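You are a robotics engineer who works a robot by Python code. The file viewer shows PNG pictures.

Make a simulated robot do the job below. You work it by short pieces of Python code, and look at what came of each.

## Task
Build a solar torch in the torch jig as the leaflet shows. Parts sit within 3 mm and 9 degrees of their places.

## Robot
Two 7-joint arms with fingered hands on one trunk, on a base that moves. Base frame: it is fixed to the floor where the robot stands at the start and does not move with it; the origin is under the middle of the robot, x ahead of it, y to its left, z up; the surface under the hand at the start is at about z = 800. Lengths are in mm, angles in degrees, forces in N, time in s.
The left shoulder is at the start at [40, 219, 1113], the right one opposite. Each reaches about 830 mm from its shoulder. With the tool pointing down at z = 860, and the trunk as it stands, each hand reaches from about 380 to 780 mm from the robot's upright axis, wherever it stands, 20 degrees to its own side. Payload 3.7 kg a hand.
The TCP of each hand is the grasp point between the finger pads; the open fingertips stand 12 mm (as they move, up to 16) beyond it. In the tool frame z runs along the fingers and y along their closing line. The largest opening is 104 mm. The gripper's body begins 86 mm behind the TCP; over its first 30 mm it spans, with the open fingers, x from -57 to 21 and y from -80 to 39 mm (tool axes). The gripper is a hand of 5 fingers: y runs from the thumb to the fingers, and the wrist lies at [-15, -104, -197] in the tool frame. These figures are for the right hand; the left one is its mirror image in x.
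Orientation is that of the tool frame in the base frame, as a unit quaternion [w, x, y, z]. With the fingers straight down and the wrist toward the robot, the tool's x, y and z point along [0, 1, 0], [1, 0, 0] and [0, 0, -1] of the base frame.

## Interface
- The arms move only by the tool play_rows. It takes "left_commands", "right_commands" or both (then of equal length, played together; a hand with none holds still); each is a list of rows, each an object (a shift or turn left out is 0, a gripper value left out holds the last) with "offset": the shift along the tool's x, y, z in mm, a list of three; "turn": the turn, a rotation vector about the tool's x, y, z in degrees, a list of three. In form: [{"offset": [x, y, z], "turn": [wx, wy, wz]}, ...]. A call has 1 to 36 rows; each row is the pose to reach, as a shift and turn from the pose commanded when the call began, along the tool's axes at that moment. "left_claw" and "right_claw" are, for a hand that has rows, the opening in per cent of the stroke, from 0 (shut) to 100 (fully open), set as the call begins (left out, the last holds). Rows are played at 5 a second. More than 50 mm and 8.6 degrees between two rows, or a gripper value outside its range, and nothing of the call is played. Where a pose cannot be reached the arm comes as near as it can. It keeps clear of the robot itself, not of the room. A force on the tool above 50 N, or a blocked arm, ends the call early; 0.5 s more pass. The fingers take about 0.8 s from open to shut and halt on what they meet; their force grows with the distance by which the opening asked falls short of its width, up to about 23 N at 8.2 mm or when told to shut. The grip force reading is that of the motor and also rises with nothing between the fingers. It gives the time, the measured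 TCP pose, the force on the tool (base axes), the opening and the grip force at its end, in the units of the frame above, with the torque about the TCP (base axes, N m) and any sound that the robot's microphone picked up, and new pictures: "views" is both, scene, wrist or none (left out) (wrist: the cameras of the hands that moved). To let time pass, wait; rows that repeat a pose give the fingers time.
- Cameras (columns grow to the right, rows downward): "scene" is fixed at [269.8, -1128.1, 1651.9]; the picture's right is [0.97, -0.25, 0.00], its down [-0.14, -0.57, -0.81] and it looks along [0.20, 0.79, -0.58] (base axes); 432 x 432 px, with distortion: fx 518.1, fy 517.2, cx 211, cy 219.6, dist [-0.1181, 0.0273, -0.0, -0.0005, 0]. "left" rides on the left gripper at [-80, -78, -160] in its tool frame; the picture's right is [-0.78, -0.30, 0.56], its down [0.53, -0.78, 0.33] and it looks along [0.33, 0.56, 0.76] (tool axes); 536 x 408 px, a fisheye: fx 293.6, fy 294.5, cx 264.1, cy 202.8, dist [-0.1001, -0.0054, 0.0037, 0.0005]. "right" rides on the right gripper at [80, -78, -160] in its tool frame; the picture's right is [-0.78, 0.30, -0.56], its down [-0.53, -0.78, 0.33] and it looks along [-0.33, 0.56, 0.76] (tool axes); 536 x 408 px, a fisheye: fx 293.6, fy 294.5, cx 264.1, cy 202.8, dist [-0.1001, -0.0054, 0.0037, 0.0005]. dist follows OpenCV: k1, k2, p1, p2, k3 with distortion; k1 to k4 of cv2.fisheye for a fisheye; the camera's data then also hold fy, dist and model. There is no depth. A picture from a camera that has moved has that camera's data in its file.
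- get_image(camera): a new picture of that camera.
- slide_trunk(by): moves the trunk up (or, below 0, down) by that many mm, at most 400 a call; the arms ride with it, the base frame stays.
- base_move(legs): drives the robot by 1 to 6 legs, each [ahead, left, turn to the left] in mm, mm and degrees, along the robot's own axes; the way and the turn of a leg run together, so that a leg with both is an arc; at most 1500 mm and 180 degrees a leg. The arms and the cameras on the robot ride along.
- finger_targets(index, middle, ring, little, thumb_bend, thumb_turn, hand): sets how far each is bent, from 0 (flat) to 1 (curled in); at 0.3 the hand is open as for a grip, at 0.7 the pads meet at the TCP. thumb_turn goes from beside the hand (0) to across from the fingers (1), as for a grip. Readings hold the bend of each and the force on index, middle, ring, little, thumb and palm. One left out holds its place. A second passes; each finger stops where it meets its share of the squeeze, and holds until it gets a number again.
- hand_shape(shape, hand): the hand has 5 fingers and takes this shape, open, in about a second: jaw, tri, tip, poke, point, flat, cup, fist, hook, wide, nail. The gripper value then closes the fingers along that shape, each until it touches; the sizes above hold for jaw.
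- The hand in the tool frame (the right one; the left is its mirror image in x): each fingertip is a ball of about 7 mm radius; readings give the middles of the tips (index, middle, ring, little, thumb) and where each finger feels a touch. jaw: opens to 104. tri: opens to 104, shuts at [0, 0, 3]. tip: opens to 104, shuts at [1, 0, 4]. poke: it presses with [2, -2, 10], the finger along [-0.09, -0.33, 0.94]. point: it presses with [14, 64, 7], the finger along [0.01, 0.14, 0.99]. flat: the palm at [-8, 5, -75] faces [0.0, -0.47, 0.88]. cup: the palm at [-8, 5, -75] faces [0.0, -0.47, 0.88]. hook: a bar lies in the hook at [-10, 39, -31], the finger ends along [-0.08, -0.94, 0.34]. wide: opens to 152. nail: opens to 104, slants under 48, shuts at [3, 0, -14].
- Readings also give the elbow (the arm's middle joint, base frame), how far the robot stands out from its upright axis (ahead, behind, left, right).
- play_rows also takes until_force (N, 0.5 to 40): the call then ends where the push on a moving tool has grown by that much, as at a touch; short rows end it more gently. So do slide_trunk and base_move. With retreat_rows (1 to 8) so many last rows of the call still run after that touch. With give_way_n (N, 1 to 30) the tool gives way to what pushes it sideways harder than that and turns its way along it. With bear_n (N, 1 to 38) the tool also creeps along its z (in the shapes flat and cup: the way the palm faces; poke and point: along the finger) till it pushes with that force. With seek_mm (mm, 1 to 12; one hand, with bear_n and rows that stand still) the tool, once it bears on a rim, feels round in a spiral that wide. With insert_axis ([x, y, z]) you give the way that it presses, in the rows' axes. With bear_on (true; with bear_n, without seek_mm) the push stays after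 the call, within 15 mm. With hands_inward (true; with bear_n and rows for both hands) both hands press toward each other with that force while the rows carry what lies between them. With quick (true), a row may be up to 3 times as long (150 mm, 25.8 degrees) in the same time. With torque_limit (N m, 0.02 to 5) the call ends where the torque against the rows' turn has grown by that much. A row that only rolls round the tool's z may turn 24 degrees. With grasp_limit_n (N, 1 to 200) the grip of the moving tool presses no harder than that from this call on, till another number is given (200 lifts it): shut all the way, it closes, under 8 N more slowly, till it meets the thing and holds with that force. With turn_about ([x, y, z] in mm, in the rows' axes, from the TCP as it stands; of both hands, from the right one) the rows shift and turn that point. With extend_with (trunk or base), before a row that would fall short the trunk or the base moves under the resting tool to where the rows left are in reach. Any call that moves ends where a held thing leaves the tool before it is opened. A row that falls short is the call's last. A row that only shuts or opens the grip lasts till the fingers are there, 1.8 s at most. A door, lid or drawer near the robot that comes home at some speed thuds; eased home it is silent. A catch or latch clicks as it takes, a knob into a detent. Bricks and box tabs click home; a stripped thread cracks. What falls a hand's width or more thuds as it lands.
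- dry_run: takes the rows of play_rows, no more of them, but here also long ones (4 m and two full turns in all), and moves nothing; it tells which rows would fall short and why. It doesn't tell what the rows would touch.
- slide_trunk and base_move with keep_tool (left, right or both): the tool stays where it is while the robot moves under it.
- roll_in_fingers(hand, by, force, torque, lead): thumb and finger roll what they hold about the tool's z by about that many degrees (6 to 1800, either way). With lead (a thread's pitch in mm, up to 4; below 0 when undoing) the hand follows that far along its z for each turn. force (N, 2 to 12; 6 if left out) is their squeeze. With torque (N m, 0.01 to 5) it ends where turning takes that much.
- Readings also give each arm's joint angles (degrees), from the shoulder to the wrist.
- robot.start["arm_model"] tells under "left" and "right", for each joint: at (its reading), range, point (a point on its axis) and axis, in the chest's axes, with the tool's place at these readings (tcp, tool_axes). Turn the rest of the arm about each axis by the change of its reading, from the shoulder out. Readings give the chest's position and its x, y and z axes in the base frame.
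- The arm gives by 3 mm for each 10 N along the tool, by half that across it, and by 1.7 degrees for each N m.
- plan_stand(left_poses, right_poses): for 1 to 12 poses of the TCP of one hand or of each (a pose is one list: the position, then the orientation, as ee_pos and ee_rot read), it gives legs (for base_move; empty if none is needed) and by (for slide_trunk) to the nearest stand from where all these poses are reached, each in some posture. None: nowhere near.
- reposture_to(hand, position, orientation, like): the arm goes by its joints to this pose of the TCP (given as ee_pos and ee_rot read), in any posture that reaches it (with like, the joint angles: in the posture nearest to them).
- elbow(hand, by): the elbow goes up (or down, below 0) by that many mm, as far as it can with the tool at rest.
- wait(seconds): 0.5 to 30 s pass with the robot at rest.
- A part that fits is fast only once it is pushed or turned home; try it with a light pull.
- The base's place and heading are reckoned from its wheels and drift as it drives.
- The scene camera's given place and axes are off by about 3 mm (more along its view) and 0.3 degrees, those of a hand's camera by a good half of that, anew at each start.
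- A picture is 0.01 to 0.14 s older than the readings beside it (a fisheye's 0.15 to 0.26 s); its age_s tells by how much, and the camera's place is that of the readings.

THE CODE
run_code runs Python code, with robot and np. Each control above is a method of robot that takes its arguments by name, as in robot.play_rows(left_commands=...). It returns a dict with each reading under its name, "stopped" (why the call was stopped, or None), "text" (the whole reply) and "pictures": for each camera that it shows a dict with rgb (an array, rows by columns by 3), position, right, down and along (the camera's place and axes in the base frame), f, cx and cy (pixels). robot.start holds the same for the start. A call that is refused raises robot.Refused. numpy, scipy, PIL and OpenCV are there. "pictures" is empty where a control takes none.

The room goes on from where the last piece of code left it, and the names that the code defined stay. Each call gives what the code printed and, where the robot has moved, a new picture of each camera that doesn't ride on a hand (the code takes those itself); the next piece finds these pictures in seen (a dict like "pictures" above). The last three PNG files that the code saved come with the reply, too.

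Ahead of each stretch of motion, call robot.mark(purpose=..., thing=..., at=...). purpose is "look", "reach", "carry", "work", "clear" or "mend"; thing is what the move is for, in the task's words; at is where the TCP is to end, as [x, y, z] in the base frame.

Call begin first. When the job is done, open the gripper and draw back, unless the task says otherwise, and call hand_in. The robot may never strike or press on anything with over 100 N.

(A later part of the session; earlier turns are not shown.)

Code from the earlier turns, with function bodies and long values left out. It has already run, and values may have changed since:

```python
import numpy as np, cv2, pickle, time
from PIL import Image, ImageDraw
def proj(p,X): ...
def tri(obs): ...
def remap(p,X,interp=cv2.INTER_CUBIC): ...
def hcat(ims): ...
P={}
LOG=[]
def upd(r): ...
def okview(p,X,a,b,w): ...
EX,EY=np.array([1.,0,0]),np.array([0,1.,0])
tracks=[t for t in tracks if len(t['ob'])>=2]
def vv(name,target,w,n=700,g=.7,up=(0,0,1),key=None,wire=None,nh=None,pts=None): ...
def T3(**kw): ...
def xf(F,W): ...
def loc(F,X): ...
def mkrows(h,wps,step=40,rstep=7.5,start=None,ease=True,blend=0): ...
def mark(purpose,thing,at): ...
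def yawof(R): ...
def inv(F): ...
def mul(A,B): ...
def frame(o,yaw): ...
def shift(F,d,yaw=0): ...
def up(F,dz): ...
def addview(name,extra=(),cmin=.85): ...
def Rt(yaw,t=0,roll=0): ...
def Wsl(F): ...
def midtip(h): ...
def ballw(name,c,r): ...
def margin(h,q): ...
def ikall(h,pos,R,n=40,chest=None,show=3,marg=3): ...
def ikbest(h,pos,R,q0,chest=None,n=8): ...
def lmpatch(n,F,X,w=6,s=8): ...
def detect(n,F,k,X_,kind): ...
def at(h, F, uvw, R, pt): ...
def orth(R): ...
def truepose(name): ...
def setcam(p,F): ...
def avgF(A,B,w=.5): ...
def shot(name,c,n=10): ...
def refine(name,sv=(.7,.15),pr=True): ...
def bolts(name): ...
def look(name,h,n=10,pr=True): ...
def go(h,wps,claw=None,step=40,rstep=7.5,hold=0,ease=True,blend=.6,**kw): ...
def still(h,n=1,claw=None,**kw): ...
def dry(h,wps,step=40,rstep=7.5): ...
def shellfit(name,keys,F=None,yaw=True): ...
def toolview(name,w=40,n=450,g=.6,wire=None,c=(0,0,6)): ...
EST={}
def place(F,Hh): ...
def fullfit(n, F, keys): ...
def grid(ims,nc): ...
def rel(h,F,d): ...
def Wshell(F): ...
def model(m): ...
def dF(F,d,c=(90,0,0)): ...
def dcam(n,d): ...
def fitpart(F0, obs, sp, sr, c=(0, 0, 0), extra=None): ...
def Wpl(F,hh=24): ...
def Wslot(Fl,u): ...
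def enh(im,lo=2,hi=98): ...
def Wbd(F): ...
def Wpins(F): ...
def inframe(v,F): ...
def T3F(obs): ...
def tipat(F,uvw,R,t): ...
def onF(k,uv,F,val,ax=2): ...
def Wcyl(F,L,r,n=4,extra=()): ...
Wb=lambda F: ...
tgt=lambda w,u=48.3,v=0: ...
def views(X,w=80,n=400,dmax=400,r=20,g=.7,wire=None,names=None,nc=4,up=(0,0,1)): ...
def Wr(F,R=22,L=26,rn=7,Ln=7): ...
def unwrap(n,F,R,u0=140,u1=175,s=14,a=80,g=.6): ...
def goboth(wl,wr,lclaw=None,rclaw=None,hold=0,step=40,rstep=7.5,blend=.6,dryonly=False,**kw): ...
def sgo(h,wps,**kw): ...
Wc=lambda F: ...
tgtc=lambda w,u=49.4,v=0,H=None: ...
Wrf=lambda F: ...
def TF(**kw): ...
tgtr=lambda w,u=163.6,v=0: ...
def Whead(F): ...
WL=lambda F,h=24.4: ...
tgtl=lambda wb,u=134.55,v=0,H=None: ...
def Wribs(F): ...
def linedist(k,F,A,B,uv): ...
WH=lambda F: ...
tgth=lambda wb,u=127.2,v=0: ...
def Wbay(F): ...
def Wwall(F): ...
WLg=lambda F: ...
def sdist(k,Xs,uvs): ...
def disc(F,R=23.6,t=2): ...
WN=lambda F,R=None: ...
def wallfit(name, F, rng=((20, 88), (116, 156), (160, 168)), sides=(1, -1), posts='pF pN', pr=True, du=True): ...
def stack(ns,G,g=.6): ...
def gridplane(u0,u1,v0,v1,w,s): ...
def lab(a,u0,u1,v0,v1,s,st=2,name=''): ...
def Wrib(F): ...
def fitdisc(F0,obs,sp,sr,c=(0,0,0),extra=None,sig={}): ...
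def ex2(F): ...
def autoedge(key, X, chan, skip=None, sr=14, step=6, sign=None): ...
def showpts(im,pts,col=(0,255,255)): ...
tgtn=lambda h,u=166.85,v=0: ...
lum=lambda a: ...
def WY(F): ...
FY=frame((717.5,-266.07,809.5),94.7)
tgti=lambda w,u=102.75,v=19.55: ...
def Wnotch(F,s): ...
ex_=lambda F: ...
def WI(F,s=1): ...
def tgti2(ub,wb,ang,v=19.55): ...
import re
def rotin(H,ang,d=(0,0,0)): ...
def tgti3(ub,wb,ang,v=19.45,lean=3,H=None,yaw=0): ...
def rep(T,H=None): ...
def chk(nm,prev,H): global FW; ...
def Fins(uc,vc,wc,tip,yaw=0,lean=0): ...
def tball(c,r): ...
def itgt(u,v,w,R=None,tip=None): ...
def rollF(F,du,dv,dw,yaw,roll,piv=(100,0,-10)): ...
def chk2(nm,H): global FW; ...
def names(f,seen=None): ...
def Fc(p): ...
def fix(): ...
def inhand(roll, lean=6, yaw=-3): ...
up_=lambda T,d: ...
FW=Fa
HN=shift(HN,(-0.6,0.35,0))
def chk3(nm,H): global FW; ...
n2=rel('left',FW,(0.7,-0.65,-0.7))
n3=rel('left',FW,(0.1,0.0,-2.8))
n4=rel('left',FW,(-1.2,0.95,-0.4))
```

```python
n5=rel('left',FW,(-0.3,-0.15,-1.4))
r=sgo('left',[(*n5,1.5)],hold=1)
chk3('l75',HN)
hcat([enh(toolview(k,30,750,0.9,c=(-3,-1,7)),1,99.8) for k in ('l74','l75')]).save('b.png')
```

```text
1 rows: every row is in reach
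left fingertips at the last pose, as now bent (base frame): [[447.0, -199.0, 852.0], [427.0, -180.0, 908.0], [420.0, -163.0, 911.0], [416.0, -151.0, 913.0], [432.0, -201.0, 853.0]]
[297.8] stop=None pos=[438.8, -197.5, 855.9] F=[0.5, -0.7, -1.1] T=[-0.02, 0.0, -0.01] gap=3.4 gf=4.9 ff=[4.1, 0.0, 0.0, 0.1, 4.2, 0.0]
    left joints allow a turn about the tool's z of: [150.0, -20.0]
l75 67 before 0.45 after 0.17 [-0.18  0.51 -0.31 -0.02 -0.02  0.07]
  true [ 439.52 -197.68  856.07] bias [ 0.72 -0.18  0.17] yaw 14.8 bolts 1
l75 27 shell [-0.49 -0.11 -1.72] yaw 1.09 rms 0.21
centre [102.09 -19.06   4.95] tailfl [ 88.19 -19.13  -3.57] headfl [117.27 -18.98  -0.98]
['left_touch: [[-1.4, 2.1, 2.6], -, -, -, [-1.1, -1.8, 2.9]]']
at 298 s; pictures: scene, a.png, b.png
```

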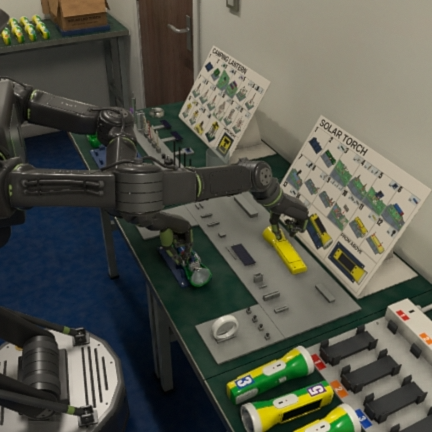

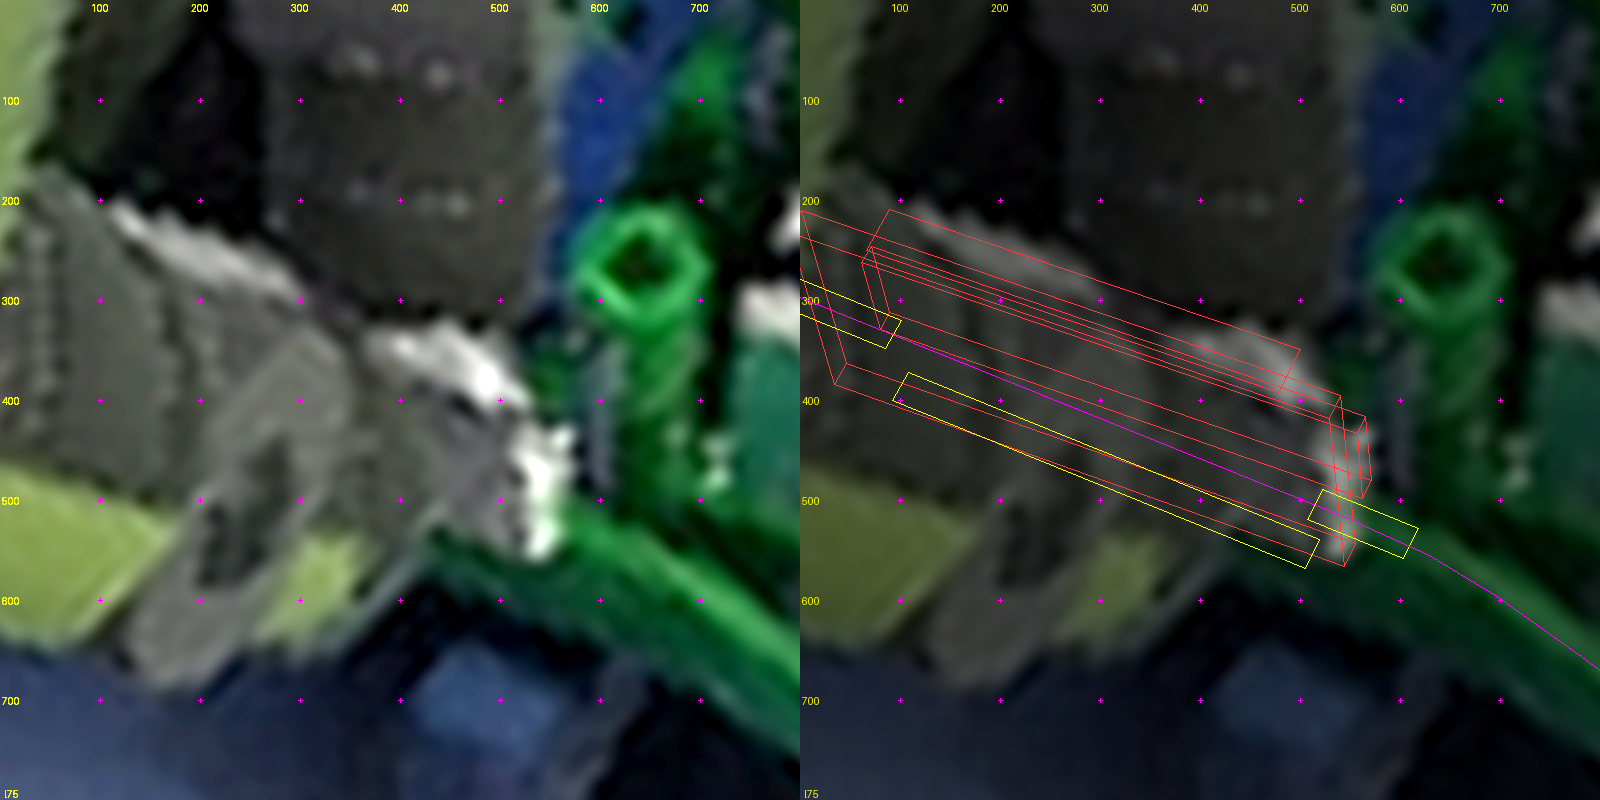

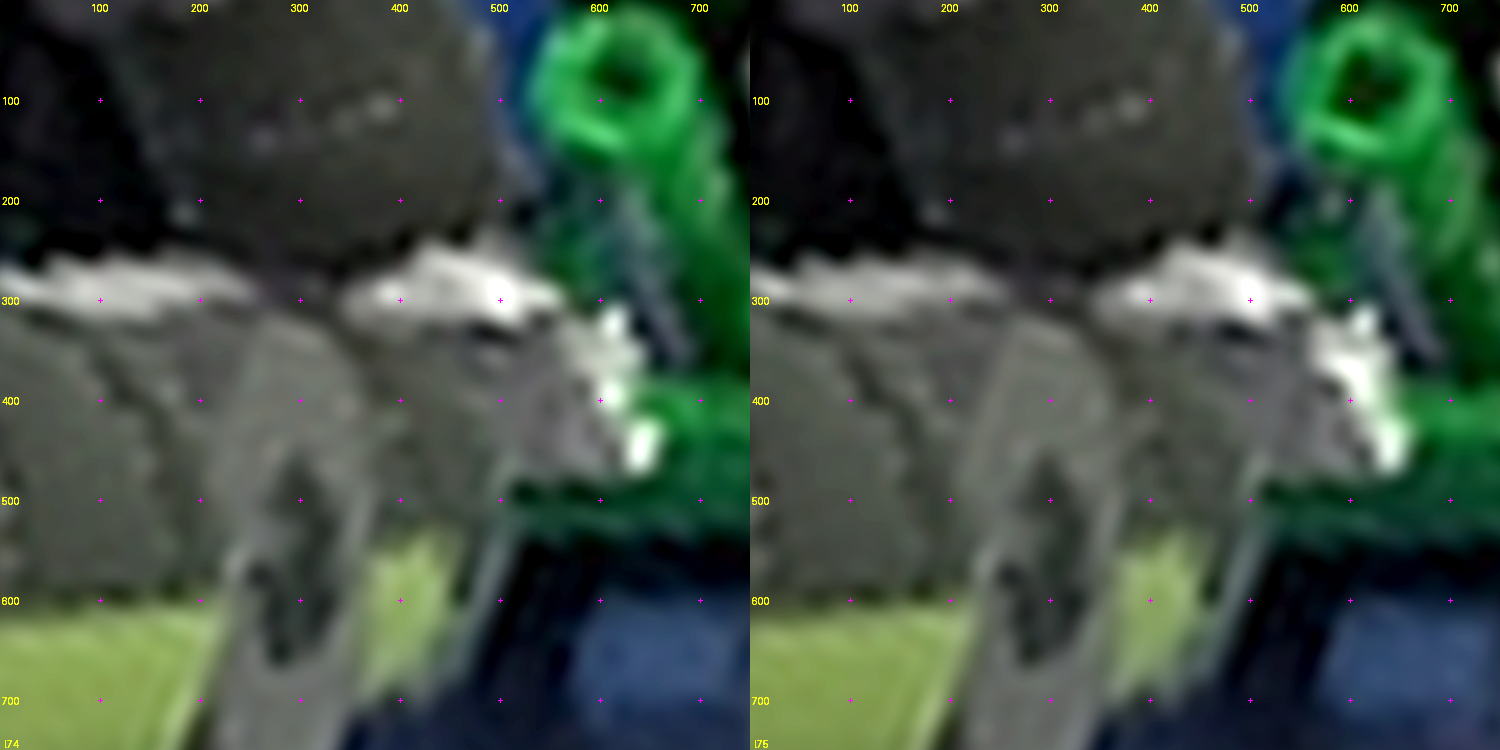

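```python
n6=rel('left',FW,(0.0,-0.5,-1.3))
r=sgo('left',[(*n6,1.5)],hold=1)
chk3('l76',HN)
hcat([enh(toolview(k,30,750,0.9,c=(-3,-1,7)),1,99.8) for k in ('l75','l76')]).save('b.png')
```

```text
1 rows: every row is in reach
left fingertips at the last pose, as now bent (base frame): [[447.0, -199.0, 851.0], [427.0, -180.0, 907.0], [420.0, -163.0, 910.0], [415.0, -151.0, 912.0], [432.0, -201.0, 851.0]]
[298.5] stop=None pos=[438.3, -198.2, 854.8] F=[0.4, 1.4, 1.3] T=[-0.01, -0.02, -0.01] gap=1.6 gf=5.3 ff=[4.3, 0.1, 0.0, 0.0, 3.4, 0.0]
    left joints allow a turn about the tool's z of: [150.0, -20.0]
l76 67 before 0.50 after 0.20 [ 0.69  0.35 -0.31 -0.01  0.02  0.01]
  true [ 439.19 -197.21  854.75] bias [ 0.89  0.99 -0.05] yaw 14.9 bolts 1
l76 26 shell [-0.59  0.24 -1.72] yaw 0.83 rms 0.17
centre [101.74 -19.49   3.62] tailfl [ 87.84 -19.64  -4.89] headfl [116.93 -19.33  -2.31]
['left_touch: [[0.3, 2.8, 4.3], -, -, -, [-0.8, -2.2, 3.3]]']
at 299 s; pictures: scene, a.png, b.png
```

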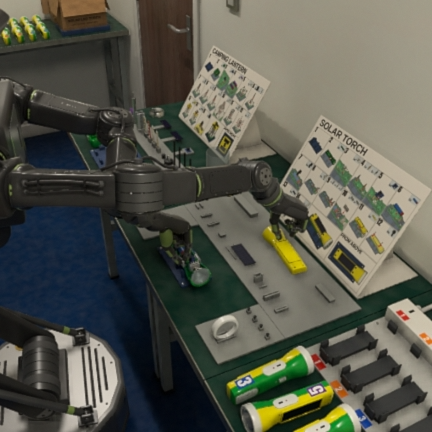

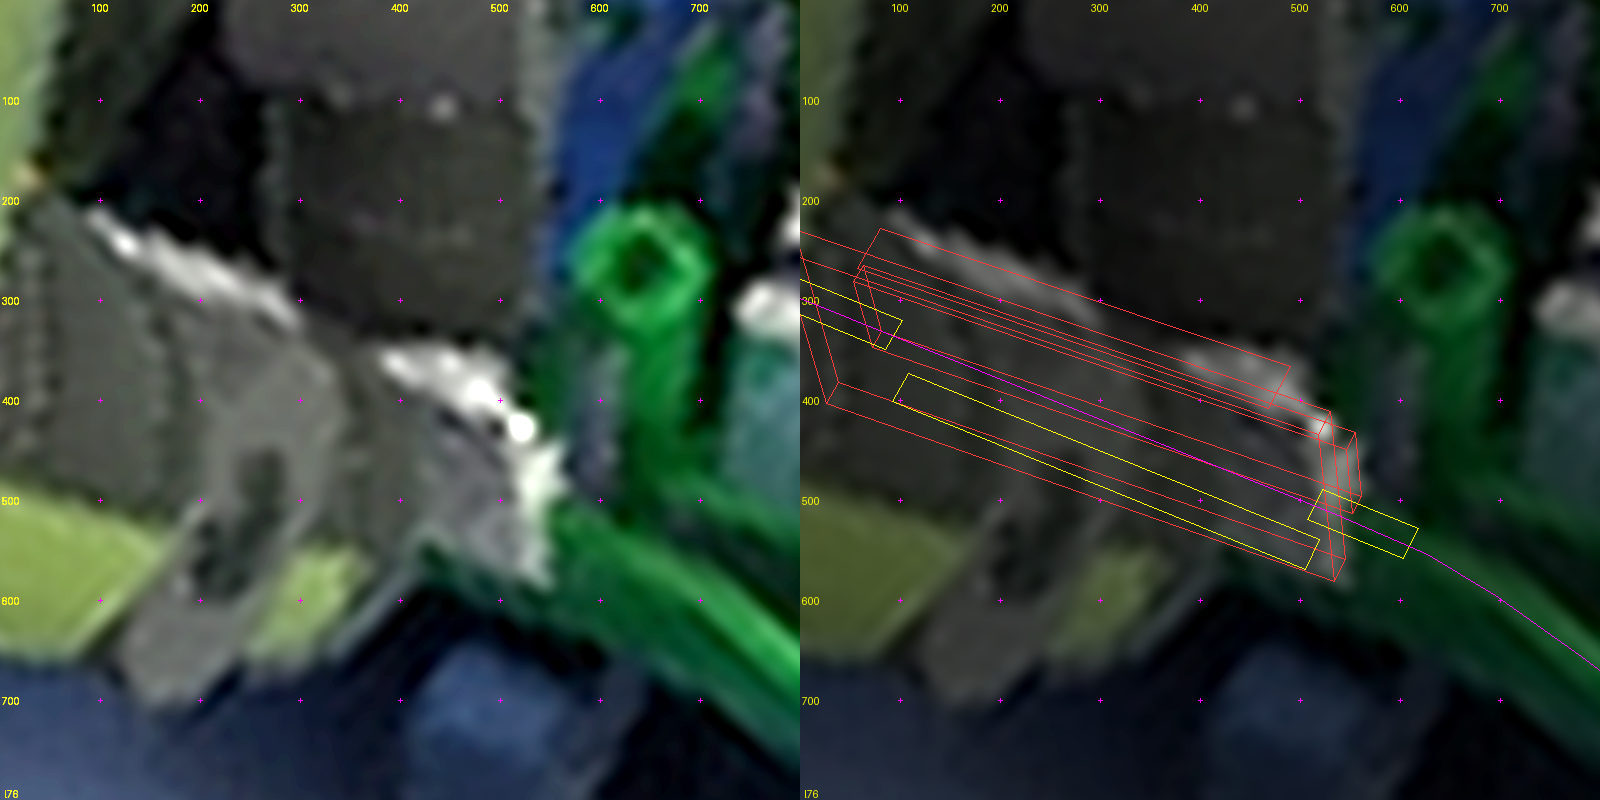

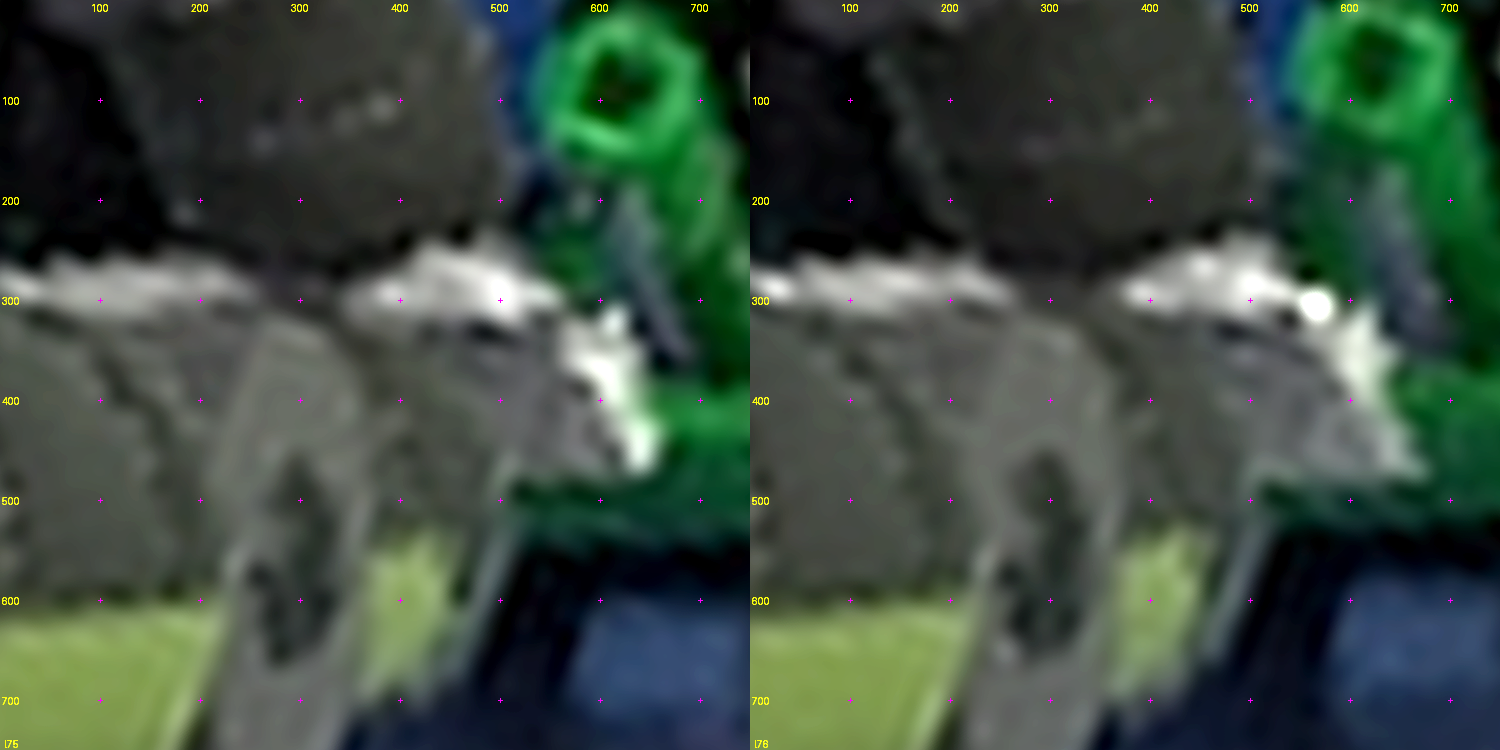

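```python
mark('clear','near side insert',list(map(float,rel('left',FW,(-20,-8,35))[0])))
n7=rel('left',FW,(0.4,-1.2,0.5))
r=sgo('left',[(*n7,2)],claw=7,hold=1)
n8=rel('left',FW,(0.0,0.6,7)); n9=rel('left',FW,(-22,-6,32))
r=sgo('left',[(*n8,4),(*n9,14)],hold=1)
look('l77','left')
Fa=wallfit('l77',FW,rng=((120,156),(160,168)),sides=(1,-1)); FW=Fa
X=xf(FW,(104,-17,0))
hcat([enh(vv('l77',X,50,800,0.9),1,99.8),vv('l77',X,50,800,0.9,wire=WI(Fins(102.5,-19.55,0,0),-1)+Wnotch(FW,-1))]).save('a.png')
enh(vv('l77',xf(FW,(120,0,0)),130,900,0.9),1,99.8).save('b.png')
```

```text
1 rows: every row is in reach
left fingertips at the last pose, as now bent (base frame): [[446.0, -200.0, 852.0], [426.0, -181.0, 908.0], [419.0, -164.0, 910.0], [414.0, -152.0, 912.0], [430.0, -202.0, 852.0]]
[299.5] stop=None pos=[438.1, -199.3, 855.4] F=[0.4, 0.0, -0.8] T=[0.0, -0.01, 0.0] gap=5.2 gf=0.2 ff=[0.6, 0.1, 0.0, 0.0, 0.0, 0.1]
    left joints allow a turn about the tool's z of: [150.0, -20.0]
6 rows: every row is in reach
left fingertips at the last pose, as now bent (base frame): [[437.0, -178.0, 884.0], [415.0, -160.0, 940.0], [409.0, -143.0, 942.0], [404.0, -131.0, 944.0], [418.0, -182.0, 883.0]]
[301.2] stop=None pos=[427.9, -177.8, 886.1] F=[-0.5, 0.9, -0.1] T=[0.02, -0.01, 0.02] gap=8.7 gf=0.0 ff=[0.0, 0.1, 0.0, 0.0, 0.0, 0.1]
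    left joints allow a turn about the tool's z of: [160.0, -40.0]
l77 71 before 0.55 after 0.18 [-0.14 -0.28  0.55  0.06 -0.04  0.02]
  true [ 428.16 -177.91  885.9 ] bias [ 0.26 -0.11 -0.2 ] yaw 14.9 bolts 1
l77 25 shell [-0.53  0.06 -1.72] yaw 0.62 rms 0.17
at 301 s; pictures: scene, a.png, b.png
```

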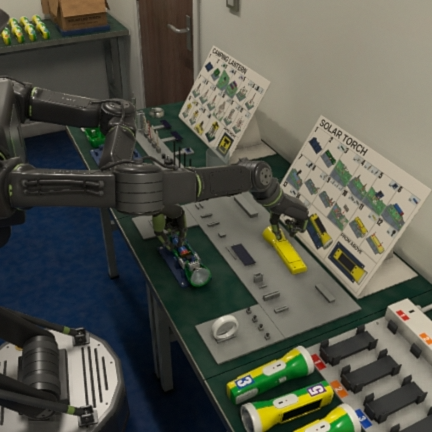

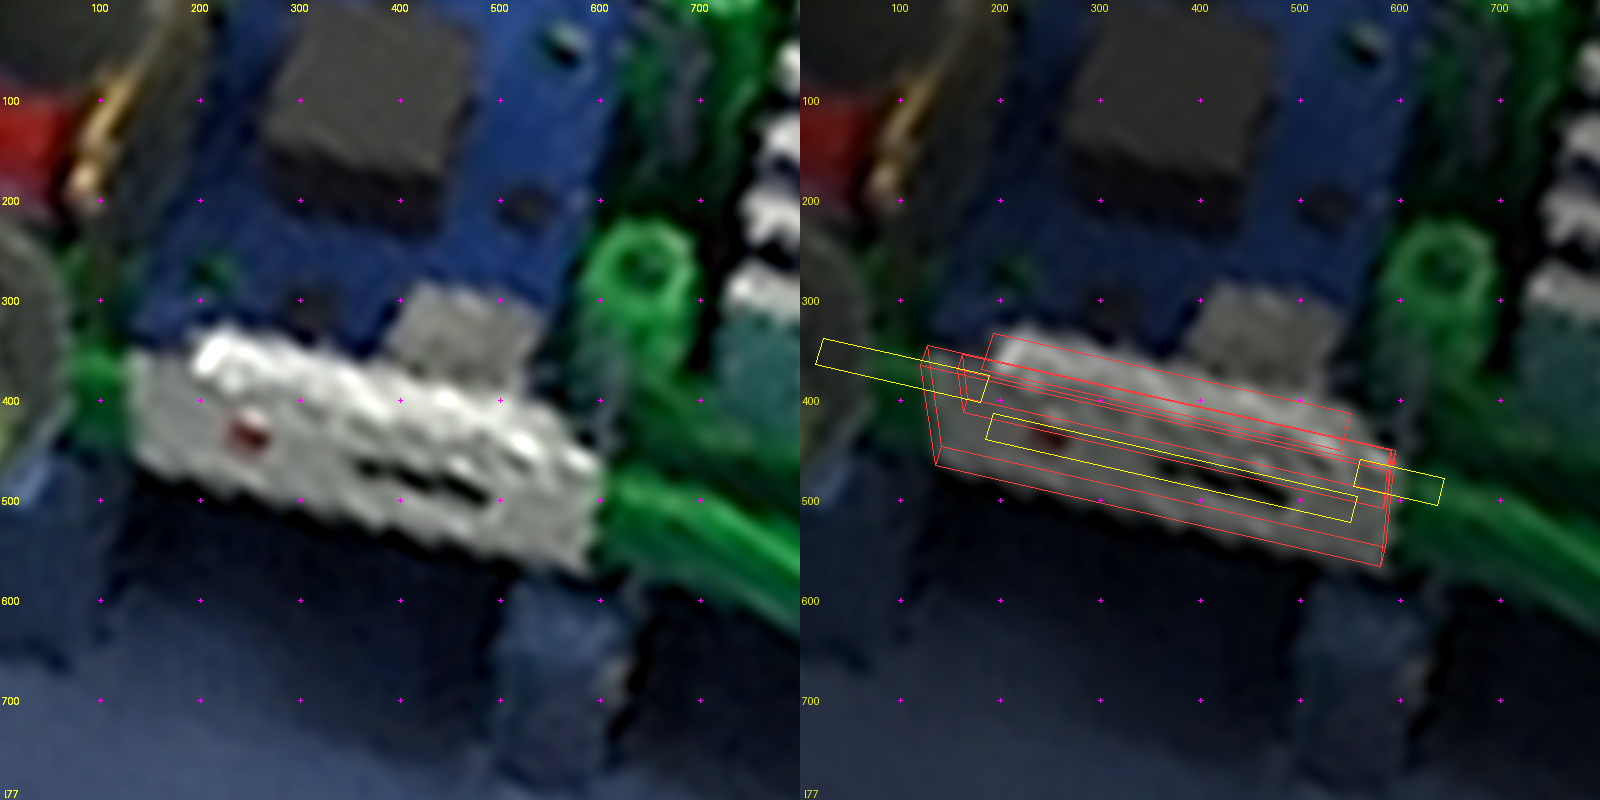

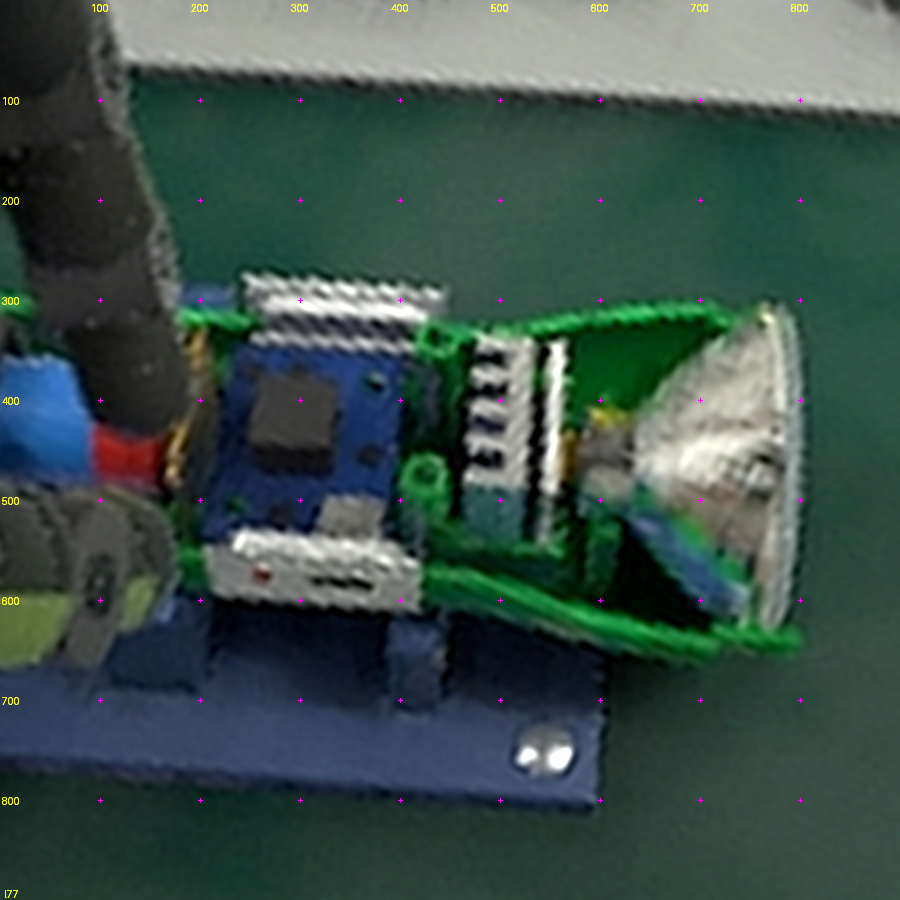

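```python
fix()
look('r77','right')
print(FY[0],yawof(FY[1]))
Image.fromarray(P['r77']['rgb']).resize((1340,1020),Image.LANCZOS).save('a.png')
views(xf(FY,(85,0,8)),220,600,420,r=60,nc=3,wire=None).save('b.png')
```

```text
r77 93 before 0.77 after 0.22 [-0.69 -0.14 -0.4  -0.03 -0.01 -0.01]
  true [ 703.77 -195.32  875.36] bias [-0.53 -0.92  1.06] yaw 4.5 bolts 0
[ 717.5  -266.07  809.5 ] -175.3
[('r2', [576.0, -237.0, 1050.0]), ('l4', [386.0, -236.0, 1026.0]), ('l5', [386.0, -229.0, 1003.0]), ('l7', [404.0, -203.0, 1047.0]), ('r6', [600.0, -56.0, 1021.0]), ('r14', [451.0, -233.0, 1052.0]), ('l27', [522.0, -39.0, 1042.0]), ('r19', [583.0, -197.0, 958.0]), ('r20', [583.0, -200.0, 937.0]), ('r22', [364.0, -66.0, 993.0]), ('r24', [379.0, -64.0, 981.0]), ('r26', [441.0, -147.0, 1046.0]), ('l28', [376.0, -199.0, 1026.0]), ('l31', [520.0, -39.0, 1010.0]), ('l33', [538.0, -143.0, 1012.0]), ('r34', [520.0, -212.0, 1039.0]), ('l34', [538.0, -142.0, 989.0]), ('r36', [519.0, -203.0, 1006.0]), ('r38', [515.0, -177.0, 999.0]), ('r39', [508.0, -190.0, 986.0]), ('r42', [509.0, -188.0, 1018.0]), ('r43', [374.0, -142.0, 1021.0]), ('r44', [374.0, -143.0, 999.0]), ('r45', [447.0, -180.0, 1049.0]), ('r53', [693.0, -158.0, 1007.0]), ('r58', [451.0, -203.0, 1051.0]), ('r59', [525.0, -243.0, 998.0]), ('l43', [402.0, -296.0, 1005.0]), ('l44', [395.0, -268.0, 1016.0]), ('l45', [395.0, -218.0, 1038.0]), ('l46', [401.0, -247.0, 1029.0]), ('l50', [404.0, -261.0, 1046.0]), ('l51', [419.0, -252.0, 1052.0]), ('l57', [426.0, -252.0, 1032.0]), ('l59', [427.0, -287.0, 1020.0]), ('l63', [423.0, -234.0, 1036.0]), ('l70', [363.0, -267.0, 1029.0])]
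at 301 s; pictures: a.png
```

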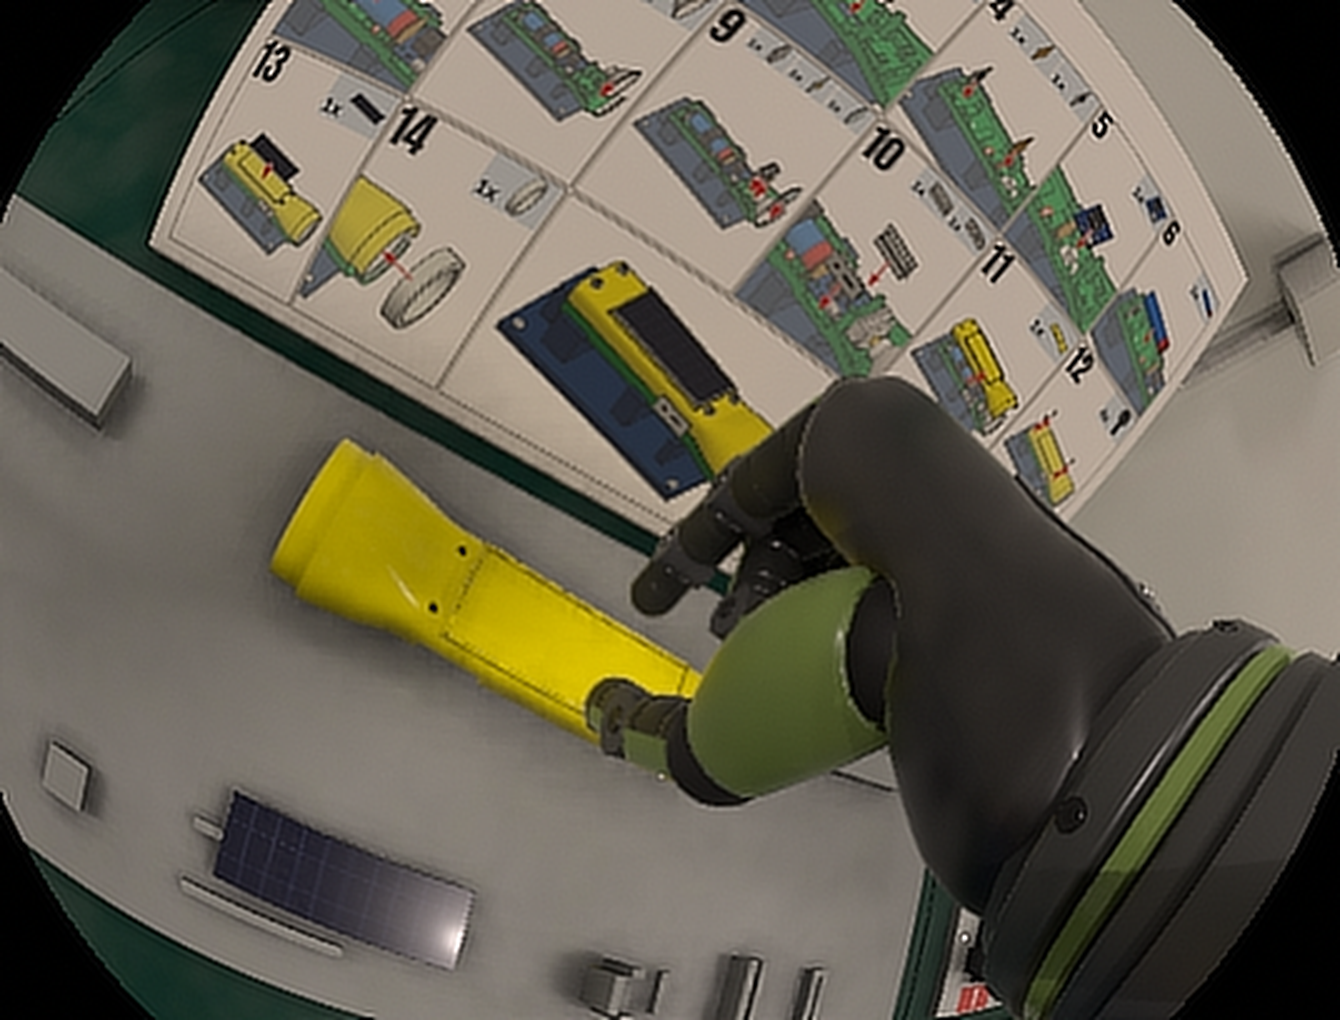

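```python
X=xf(FY,(85,0,8))
ims=[vv(k,X,200,900,0.9,nh=520) for k in ['r77','r2','r19','l33','r53','r59']]
grid(ims,2).save('a.png')
```

```text
at 301 s; pictures: a.png
```

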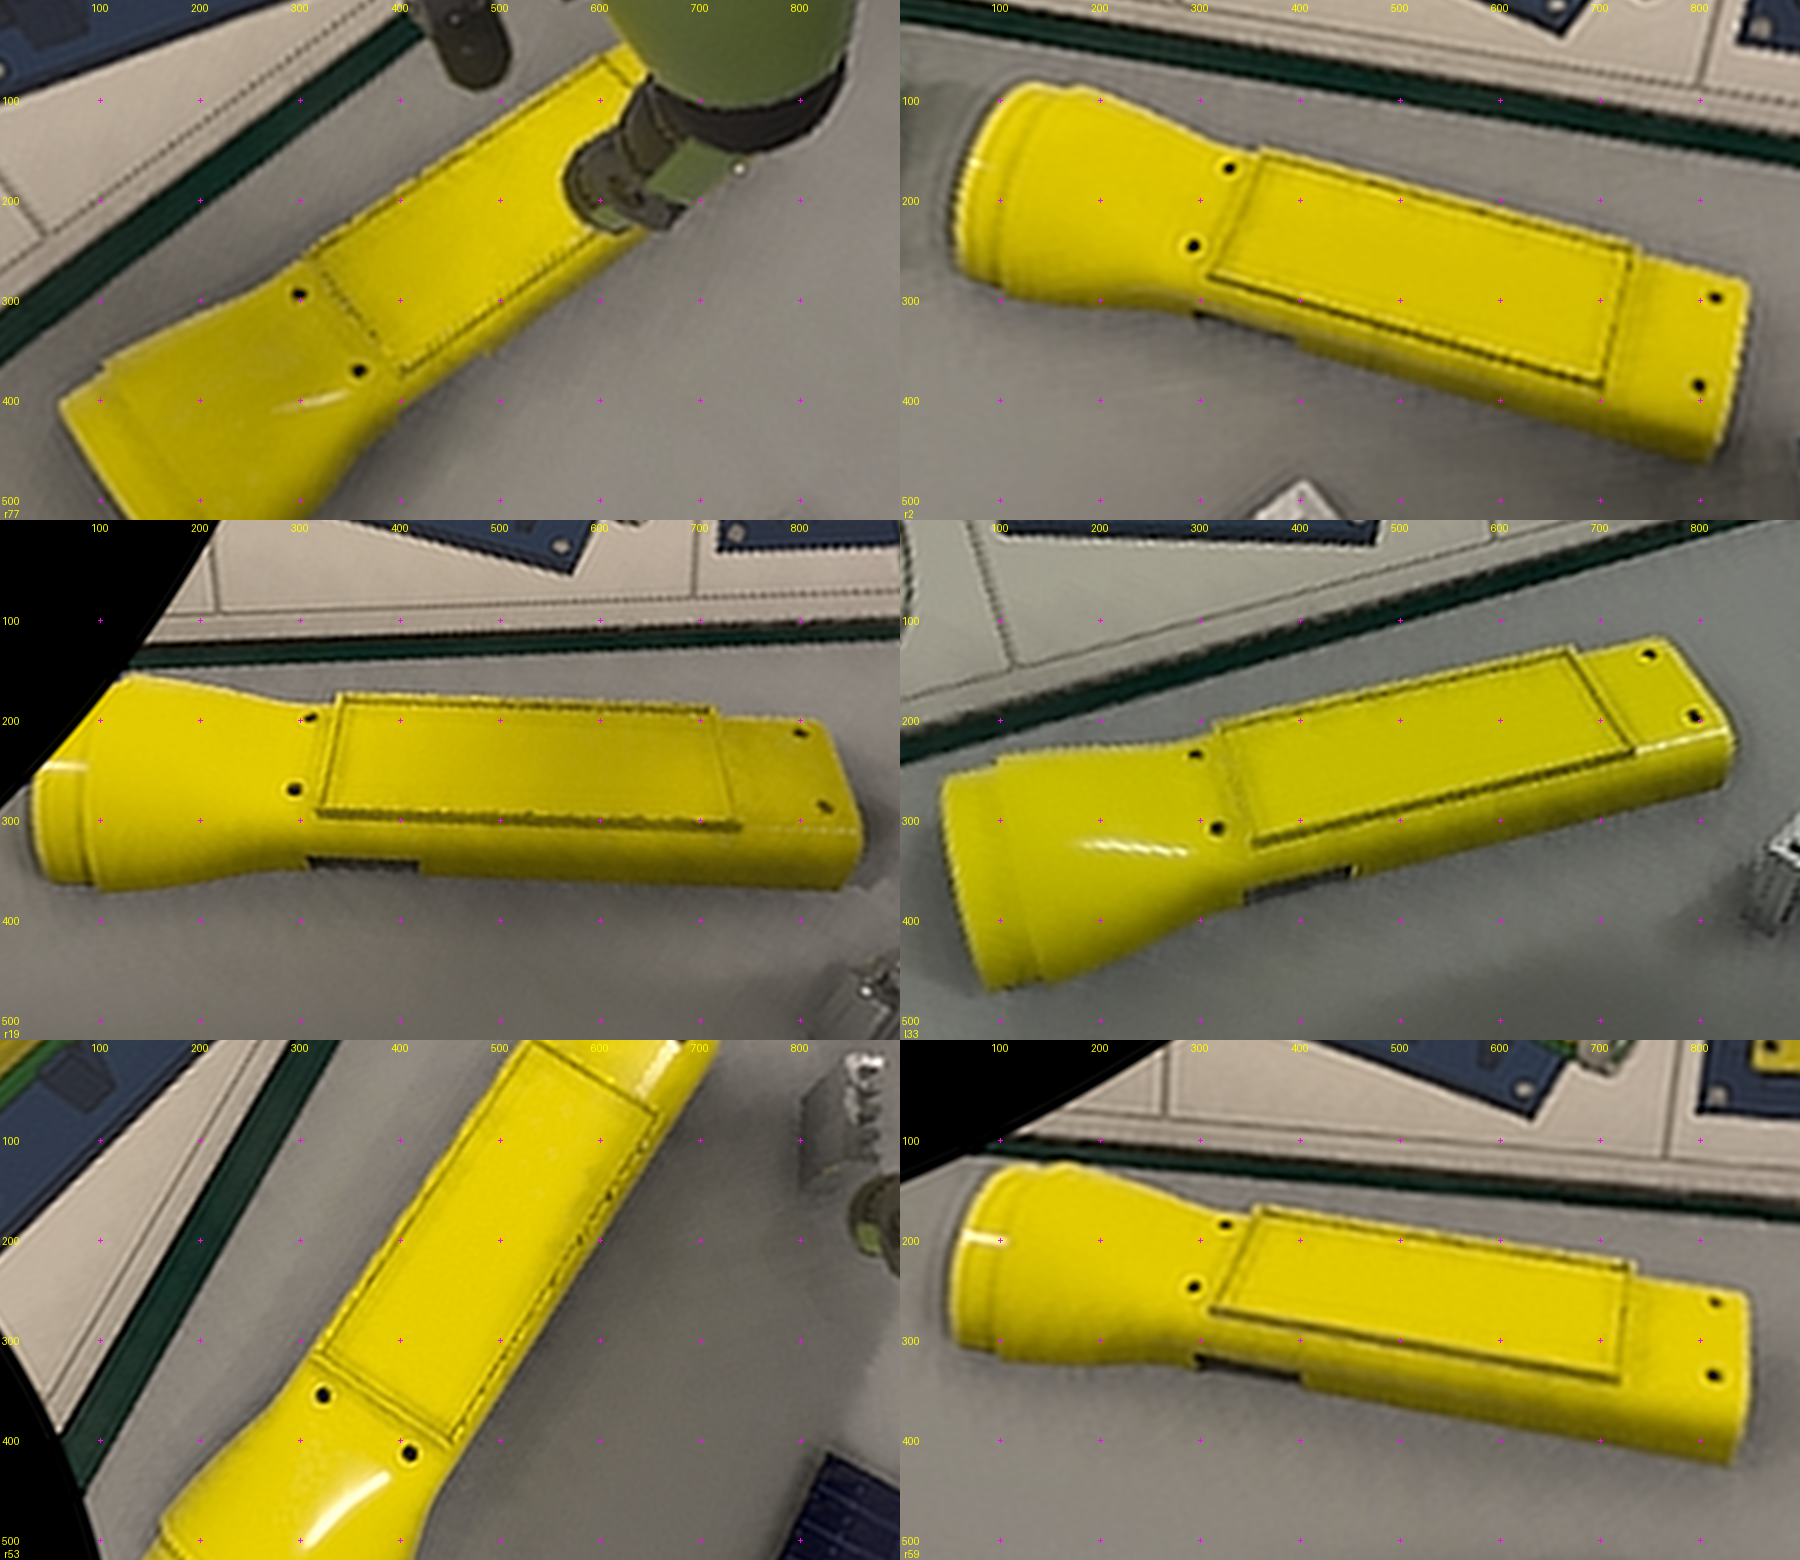

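```python
LX=np.array([t['X'] for t in tracks if t['pl']=='leaf']); c0=LX.mean(0); nrm=np.linalg.svd(LX-c0)[2][2]; nrm*=np.sign(nrm[2]); print(c0,nrm)
for pt in [(770,-190,872),(750,-190,815),(790,-190,885),(790,-160,885),(790,-250,885)]: print(pt,'%.0f'%((np.array(pt)-c0)@nrm))
def darkdot(name,X,n=np.array([0,0,1.]),R=None,w=5):
    # centre of a dark hole on the yellow top, as a ray point on the plane through X
    R=np.eye(3) if R is None else R; c=np.linspace(-w,w,81); U,Vv=np.meshgrid(c,c); o=np.zeros(2)
    a=remap(P[name],X+U[...,None]*R[:,0]+Vv[...,None]*R[:,1],cv2.INTER_LANCZOS4).astype(float)[...,:2].mean(-1)
    g=cv2.GaussianBlur(a,(0,0),3); k=np.unravel_index(np.argmin(g+1e3*(np.hypot(U,Vv)>w-1.8)),g.shape); o=np.array([U[k],Vv[k]])
    for it in range(3):
        rr=np.hypot(U-o[0],Vv-o[1]); hi=np.median(a[(rr>2.4)&(rr<3.2)]); lo=g[k]
        ww=np.clip((hi-a)/(hi-lo)-.25,0,1)*(rr<2.6); o=np.array([(ww*U).sum(),(ww*Vv).sum()])/ww.sum()
    return X+o[0]*R[:,0]+o[1]*R[:,1],lo/hi
HOLES={'tF':(7.1,11),'tN':(7.1,-11),'pF':(117.4,11),'pN':(117.4,-11)}
for k,(u,v) in HOLES.items():
    ob=[]
    for nm in ['r77','r2','r19','r20','l33','l34','r53','r59','r34','r36','r38','r42']:
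        X=xf(FY,(u,v,15.2))
        if not okview(P[nm],X,EX,EY,4): continue
        Y,q=darkdot(nm,X,R=FY[1])
        if q<0.6: ob.append((P[nm],proj(P[nm],Y)))
    X,e=tri(ob); print(k,len(ob),loc(FY,X),np.round(e,1))
```

```text
[ 853.89 -171.2   938.27] [-0.85 -0.15  0.5 ]
(770, -190, 872) 41
(750, -190, 815) 30
(790, -190, 885) 31
(790, -160, 885) 26
(790, -250, 885) 40
tF 9 [ 7.27 11.02 14.66] [0.2 0.6 1.4 0.5 0.4 0.5 0.4 0.2 0.6]
tN 9 [  7.34 -10.86  14.63] [0.3 0.3 1.  0.6 0.4 0.1 0.2 0.3 0.4]
pF 12 [117.19  11.13  14.91] [0.3 0.1 0.8 0.4 0.4 0.3 0.6 0.2 0.4 0.4 0.3 0.6]
pN 12 [117.07 -10.69  15.04] [0.2 0.1 0.7 0.2 0.4 0.2 0.7 0.2 0.3 0.3 0.1 0.4]
at 301 s; pictures: none, as the robot has not moved
```

```python
FY=shift(FY,(0.0,0.15,0))
GY=np.array((73.5,0,9.0))
Ry=Rt(4.7); pkY=(xf(FY,GY),Ry); HY=mul(inv(pkY),FY)
plY=place(FW,HY); print(pkY[0],plY[0],yawof(plY[1]))
ypl=yawof(plY[1]); 
def carryY(hov):
    return [(pkY[0]+[0,0,14],Ry,10),(pkY[0]+[-35,0,62],Rt(-8),30),(np.array([610,-185,895.]),Rt(-50),40),(np.array([540,-178,897.]),Rt(-110),40),(hov[0]+[12,0,10],Rt(ypl+8),40),(*hov,12)]
hovY=up_(plY,33)
r=dry('right',[(*pkY,40)]+carryY(hovY),40,8.2)
lp=(np.array([405,30,905.]),Rt(3))
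r=dry('left',[(*lp,40)])
```

```text
[ 711.33 -192.83  818.5 ] [ 454.19 -165.08  851.58] -169.07597223838346
26 rows: every row is in reach
right fingertips at the last pose, as now bent (base frame): [[437.0, -167.0, 881.0], [456.0, -155.0, 932.0], [456.0, -137.0, 940.0], [455.0, -125.0, 947.0], [473.0, -160.0, 882.0]]
7 rows: every row is in reach
left fingertips at the last pose, as now bent (base frame): [[415.0, 29.0, 901.0], [400.0, 38.0, 952.0], [396.0, 54.0, 960.0], [394.0, 65.0, 967.0], [393.0, 29.0, 902.0]]
at 301 s; pictures: scene
```

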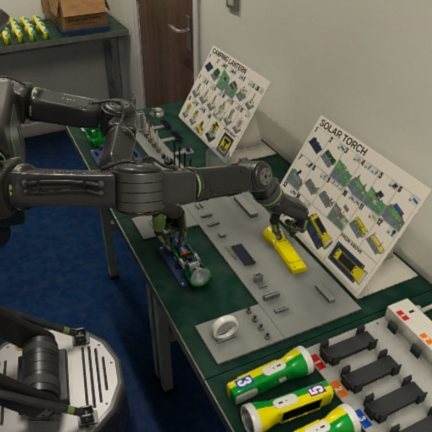

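```python
mark('reach','yellow top shell',list(map(float,pkY[0])))
r=upd(robot.hand_shape(shape='tri',hand='right'))
print(re.findall('right_(?:fingertips|finger_gap).*',r['text']))
r=goboth([(*lp,32)],[(*up_(pkY,34),14),(*up_(pkY,17),8)],rclaw=54,hold=1)
tipsR=np.array(eval(re.findall('right_fingertips: (.*)',LOG[-1][2])[0])); print(tipsR)
look('r78','right')
for k in ('pF','pN'):
    Y,q=darkdot('r78',xf(FY,(117.15,np.sign(HOLES[k][1])*10.92,14.9)),R=FY[1]); print(k,loc(FY,Y),q)
print([np.round(loc(FY,xf(EST['right'],t)),1) for t in tipsR])
vv('r78',xf(FY,(100,0,8)),170,1100,0.9,wire=WY(FY)+[ballw('r78',xf(EST['right'],t),7) for t in tipsR[[0,1,4]]]).save('a.png')
```

```text
['right_finger_gap: 101.6', 'right_fingertips: [[8.2, 56.1, 2.9], [-8.9, 56.3, 4.1], [-25.5, -7.0, -55.0], [-37.7, -7.8, -61.9], [0.3, -58.6, 1.8]]']
9 every row is in reach
[304.7] stop=None pos=[404.8, 30.4, 906.3] F=[0.6, 0.7, -0.1] T=[0.02, 0.03, -0.02] gap=8.7 gf=0.1 ff=[0.0, 0.0, 0.1, 0.0, 0.1, 0.0]
    left joints allow a turn about the tool's z of: [70.0, -280.0] | right joints allow a turn about the tool's z of: [50.0, -10.0]
[304.7] stop=None pos=[712.1, -191.8, 835.7] F=[-0.1, -0.5, -0.2] T=[0.0, 0.01, -0.01] gap=56.9 gf=0.0 ff=[0.0, 0.0, 0.0, 0.0, 0.0, 0.0]
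    left joints allow a turn about the tool's z of: [70.0, -280.0] | right joints allow a turn about the tool's z of: [50.0, -10.0]
[[  9.   35.1   4.5]
 [ -8.8  34.8   4. ]
 [-25.5  -7.  -55. ]
 [-36.   -8.4 -60.6]
 [  0.1 -36.7   2.8]]
r78 82 before 0.44 after 0.18 [-0.47 -0.07 -0.2  -0.02 -0.01 -0.02]
  true [ 711.64 -192.3   835.55] bias [-0.46 -0.5  -0.15] yaw 4.6 bolts 0
pF [117.39  10.87  14.9 ] 0.03254941088760883
pN [117.35 -10.92  14.9 ] 0.08965590868475654
[array([ 82.9, -35.5,  21.6]), array([ 65.1, -35.1,  22.1]), array([48.6,  6.8, 81.1]), array([38.1,  8.2, 86.7]), array([74.2, 36.3, 23.2])]
at 305 s; pictures: scene, a.png
```

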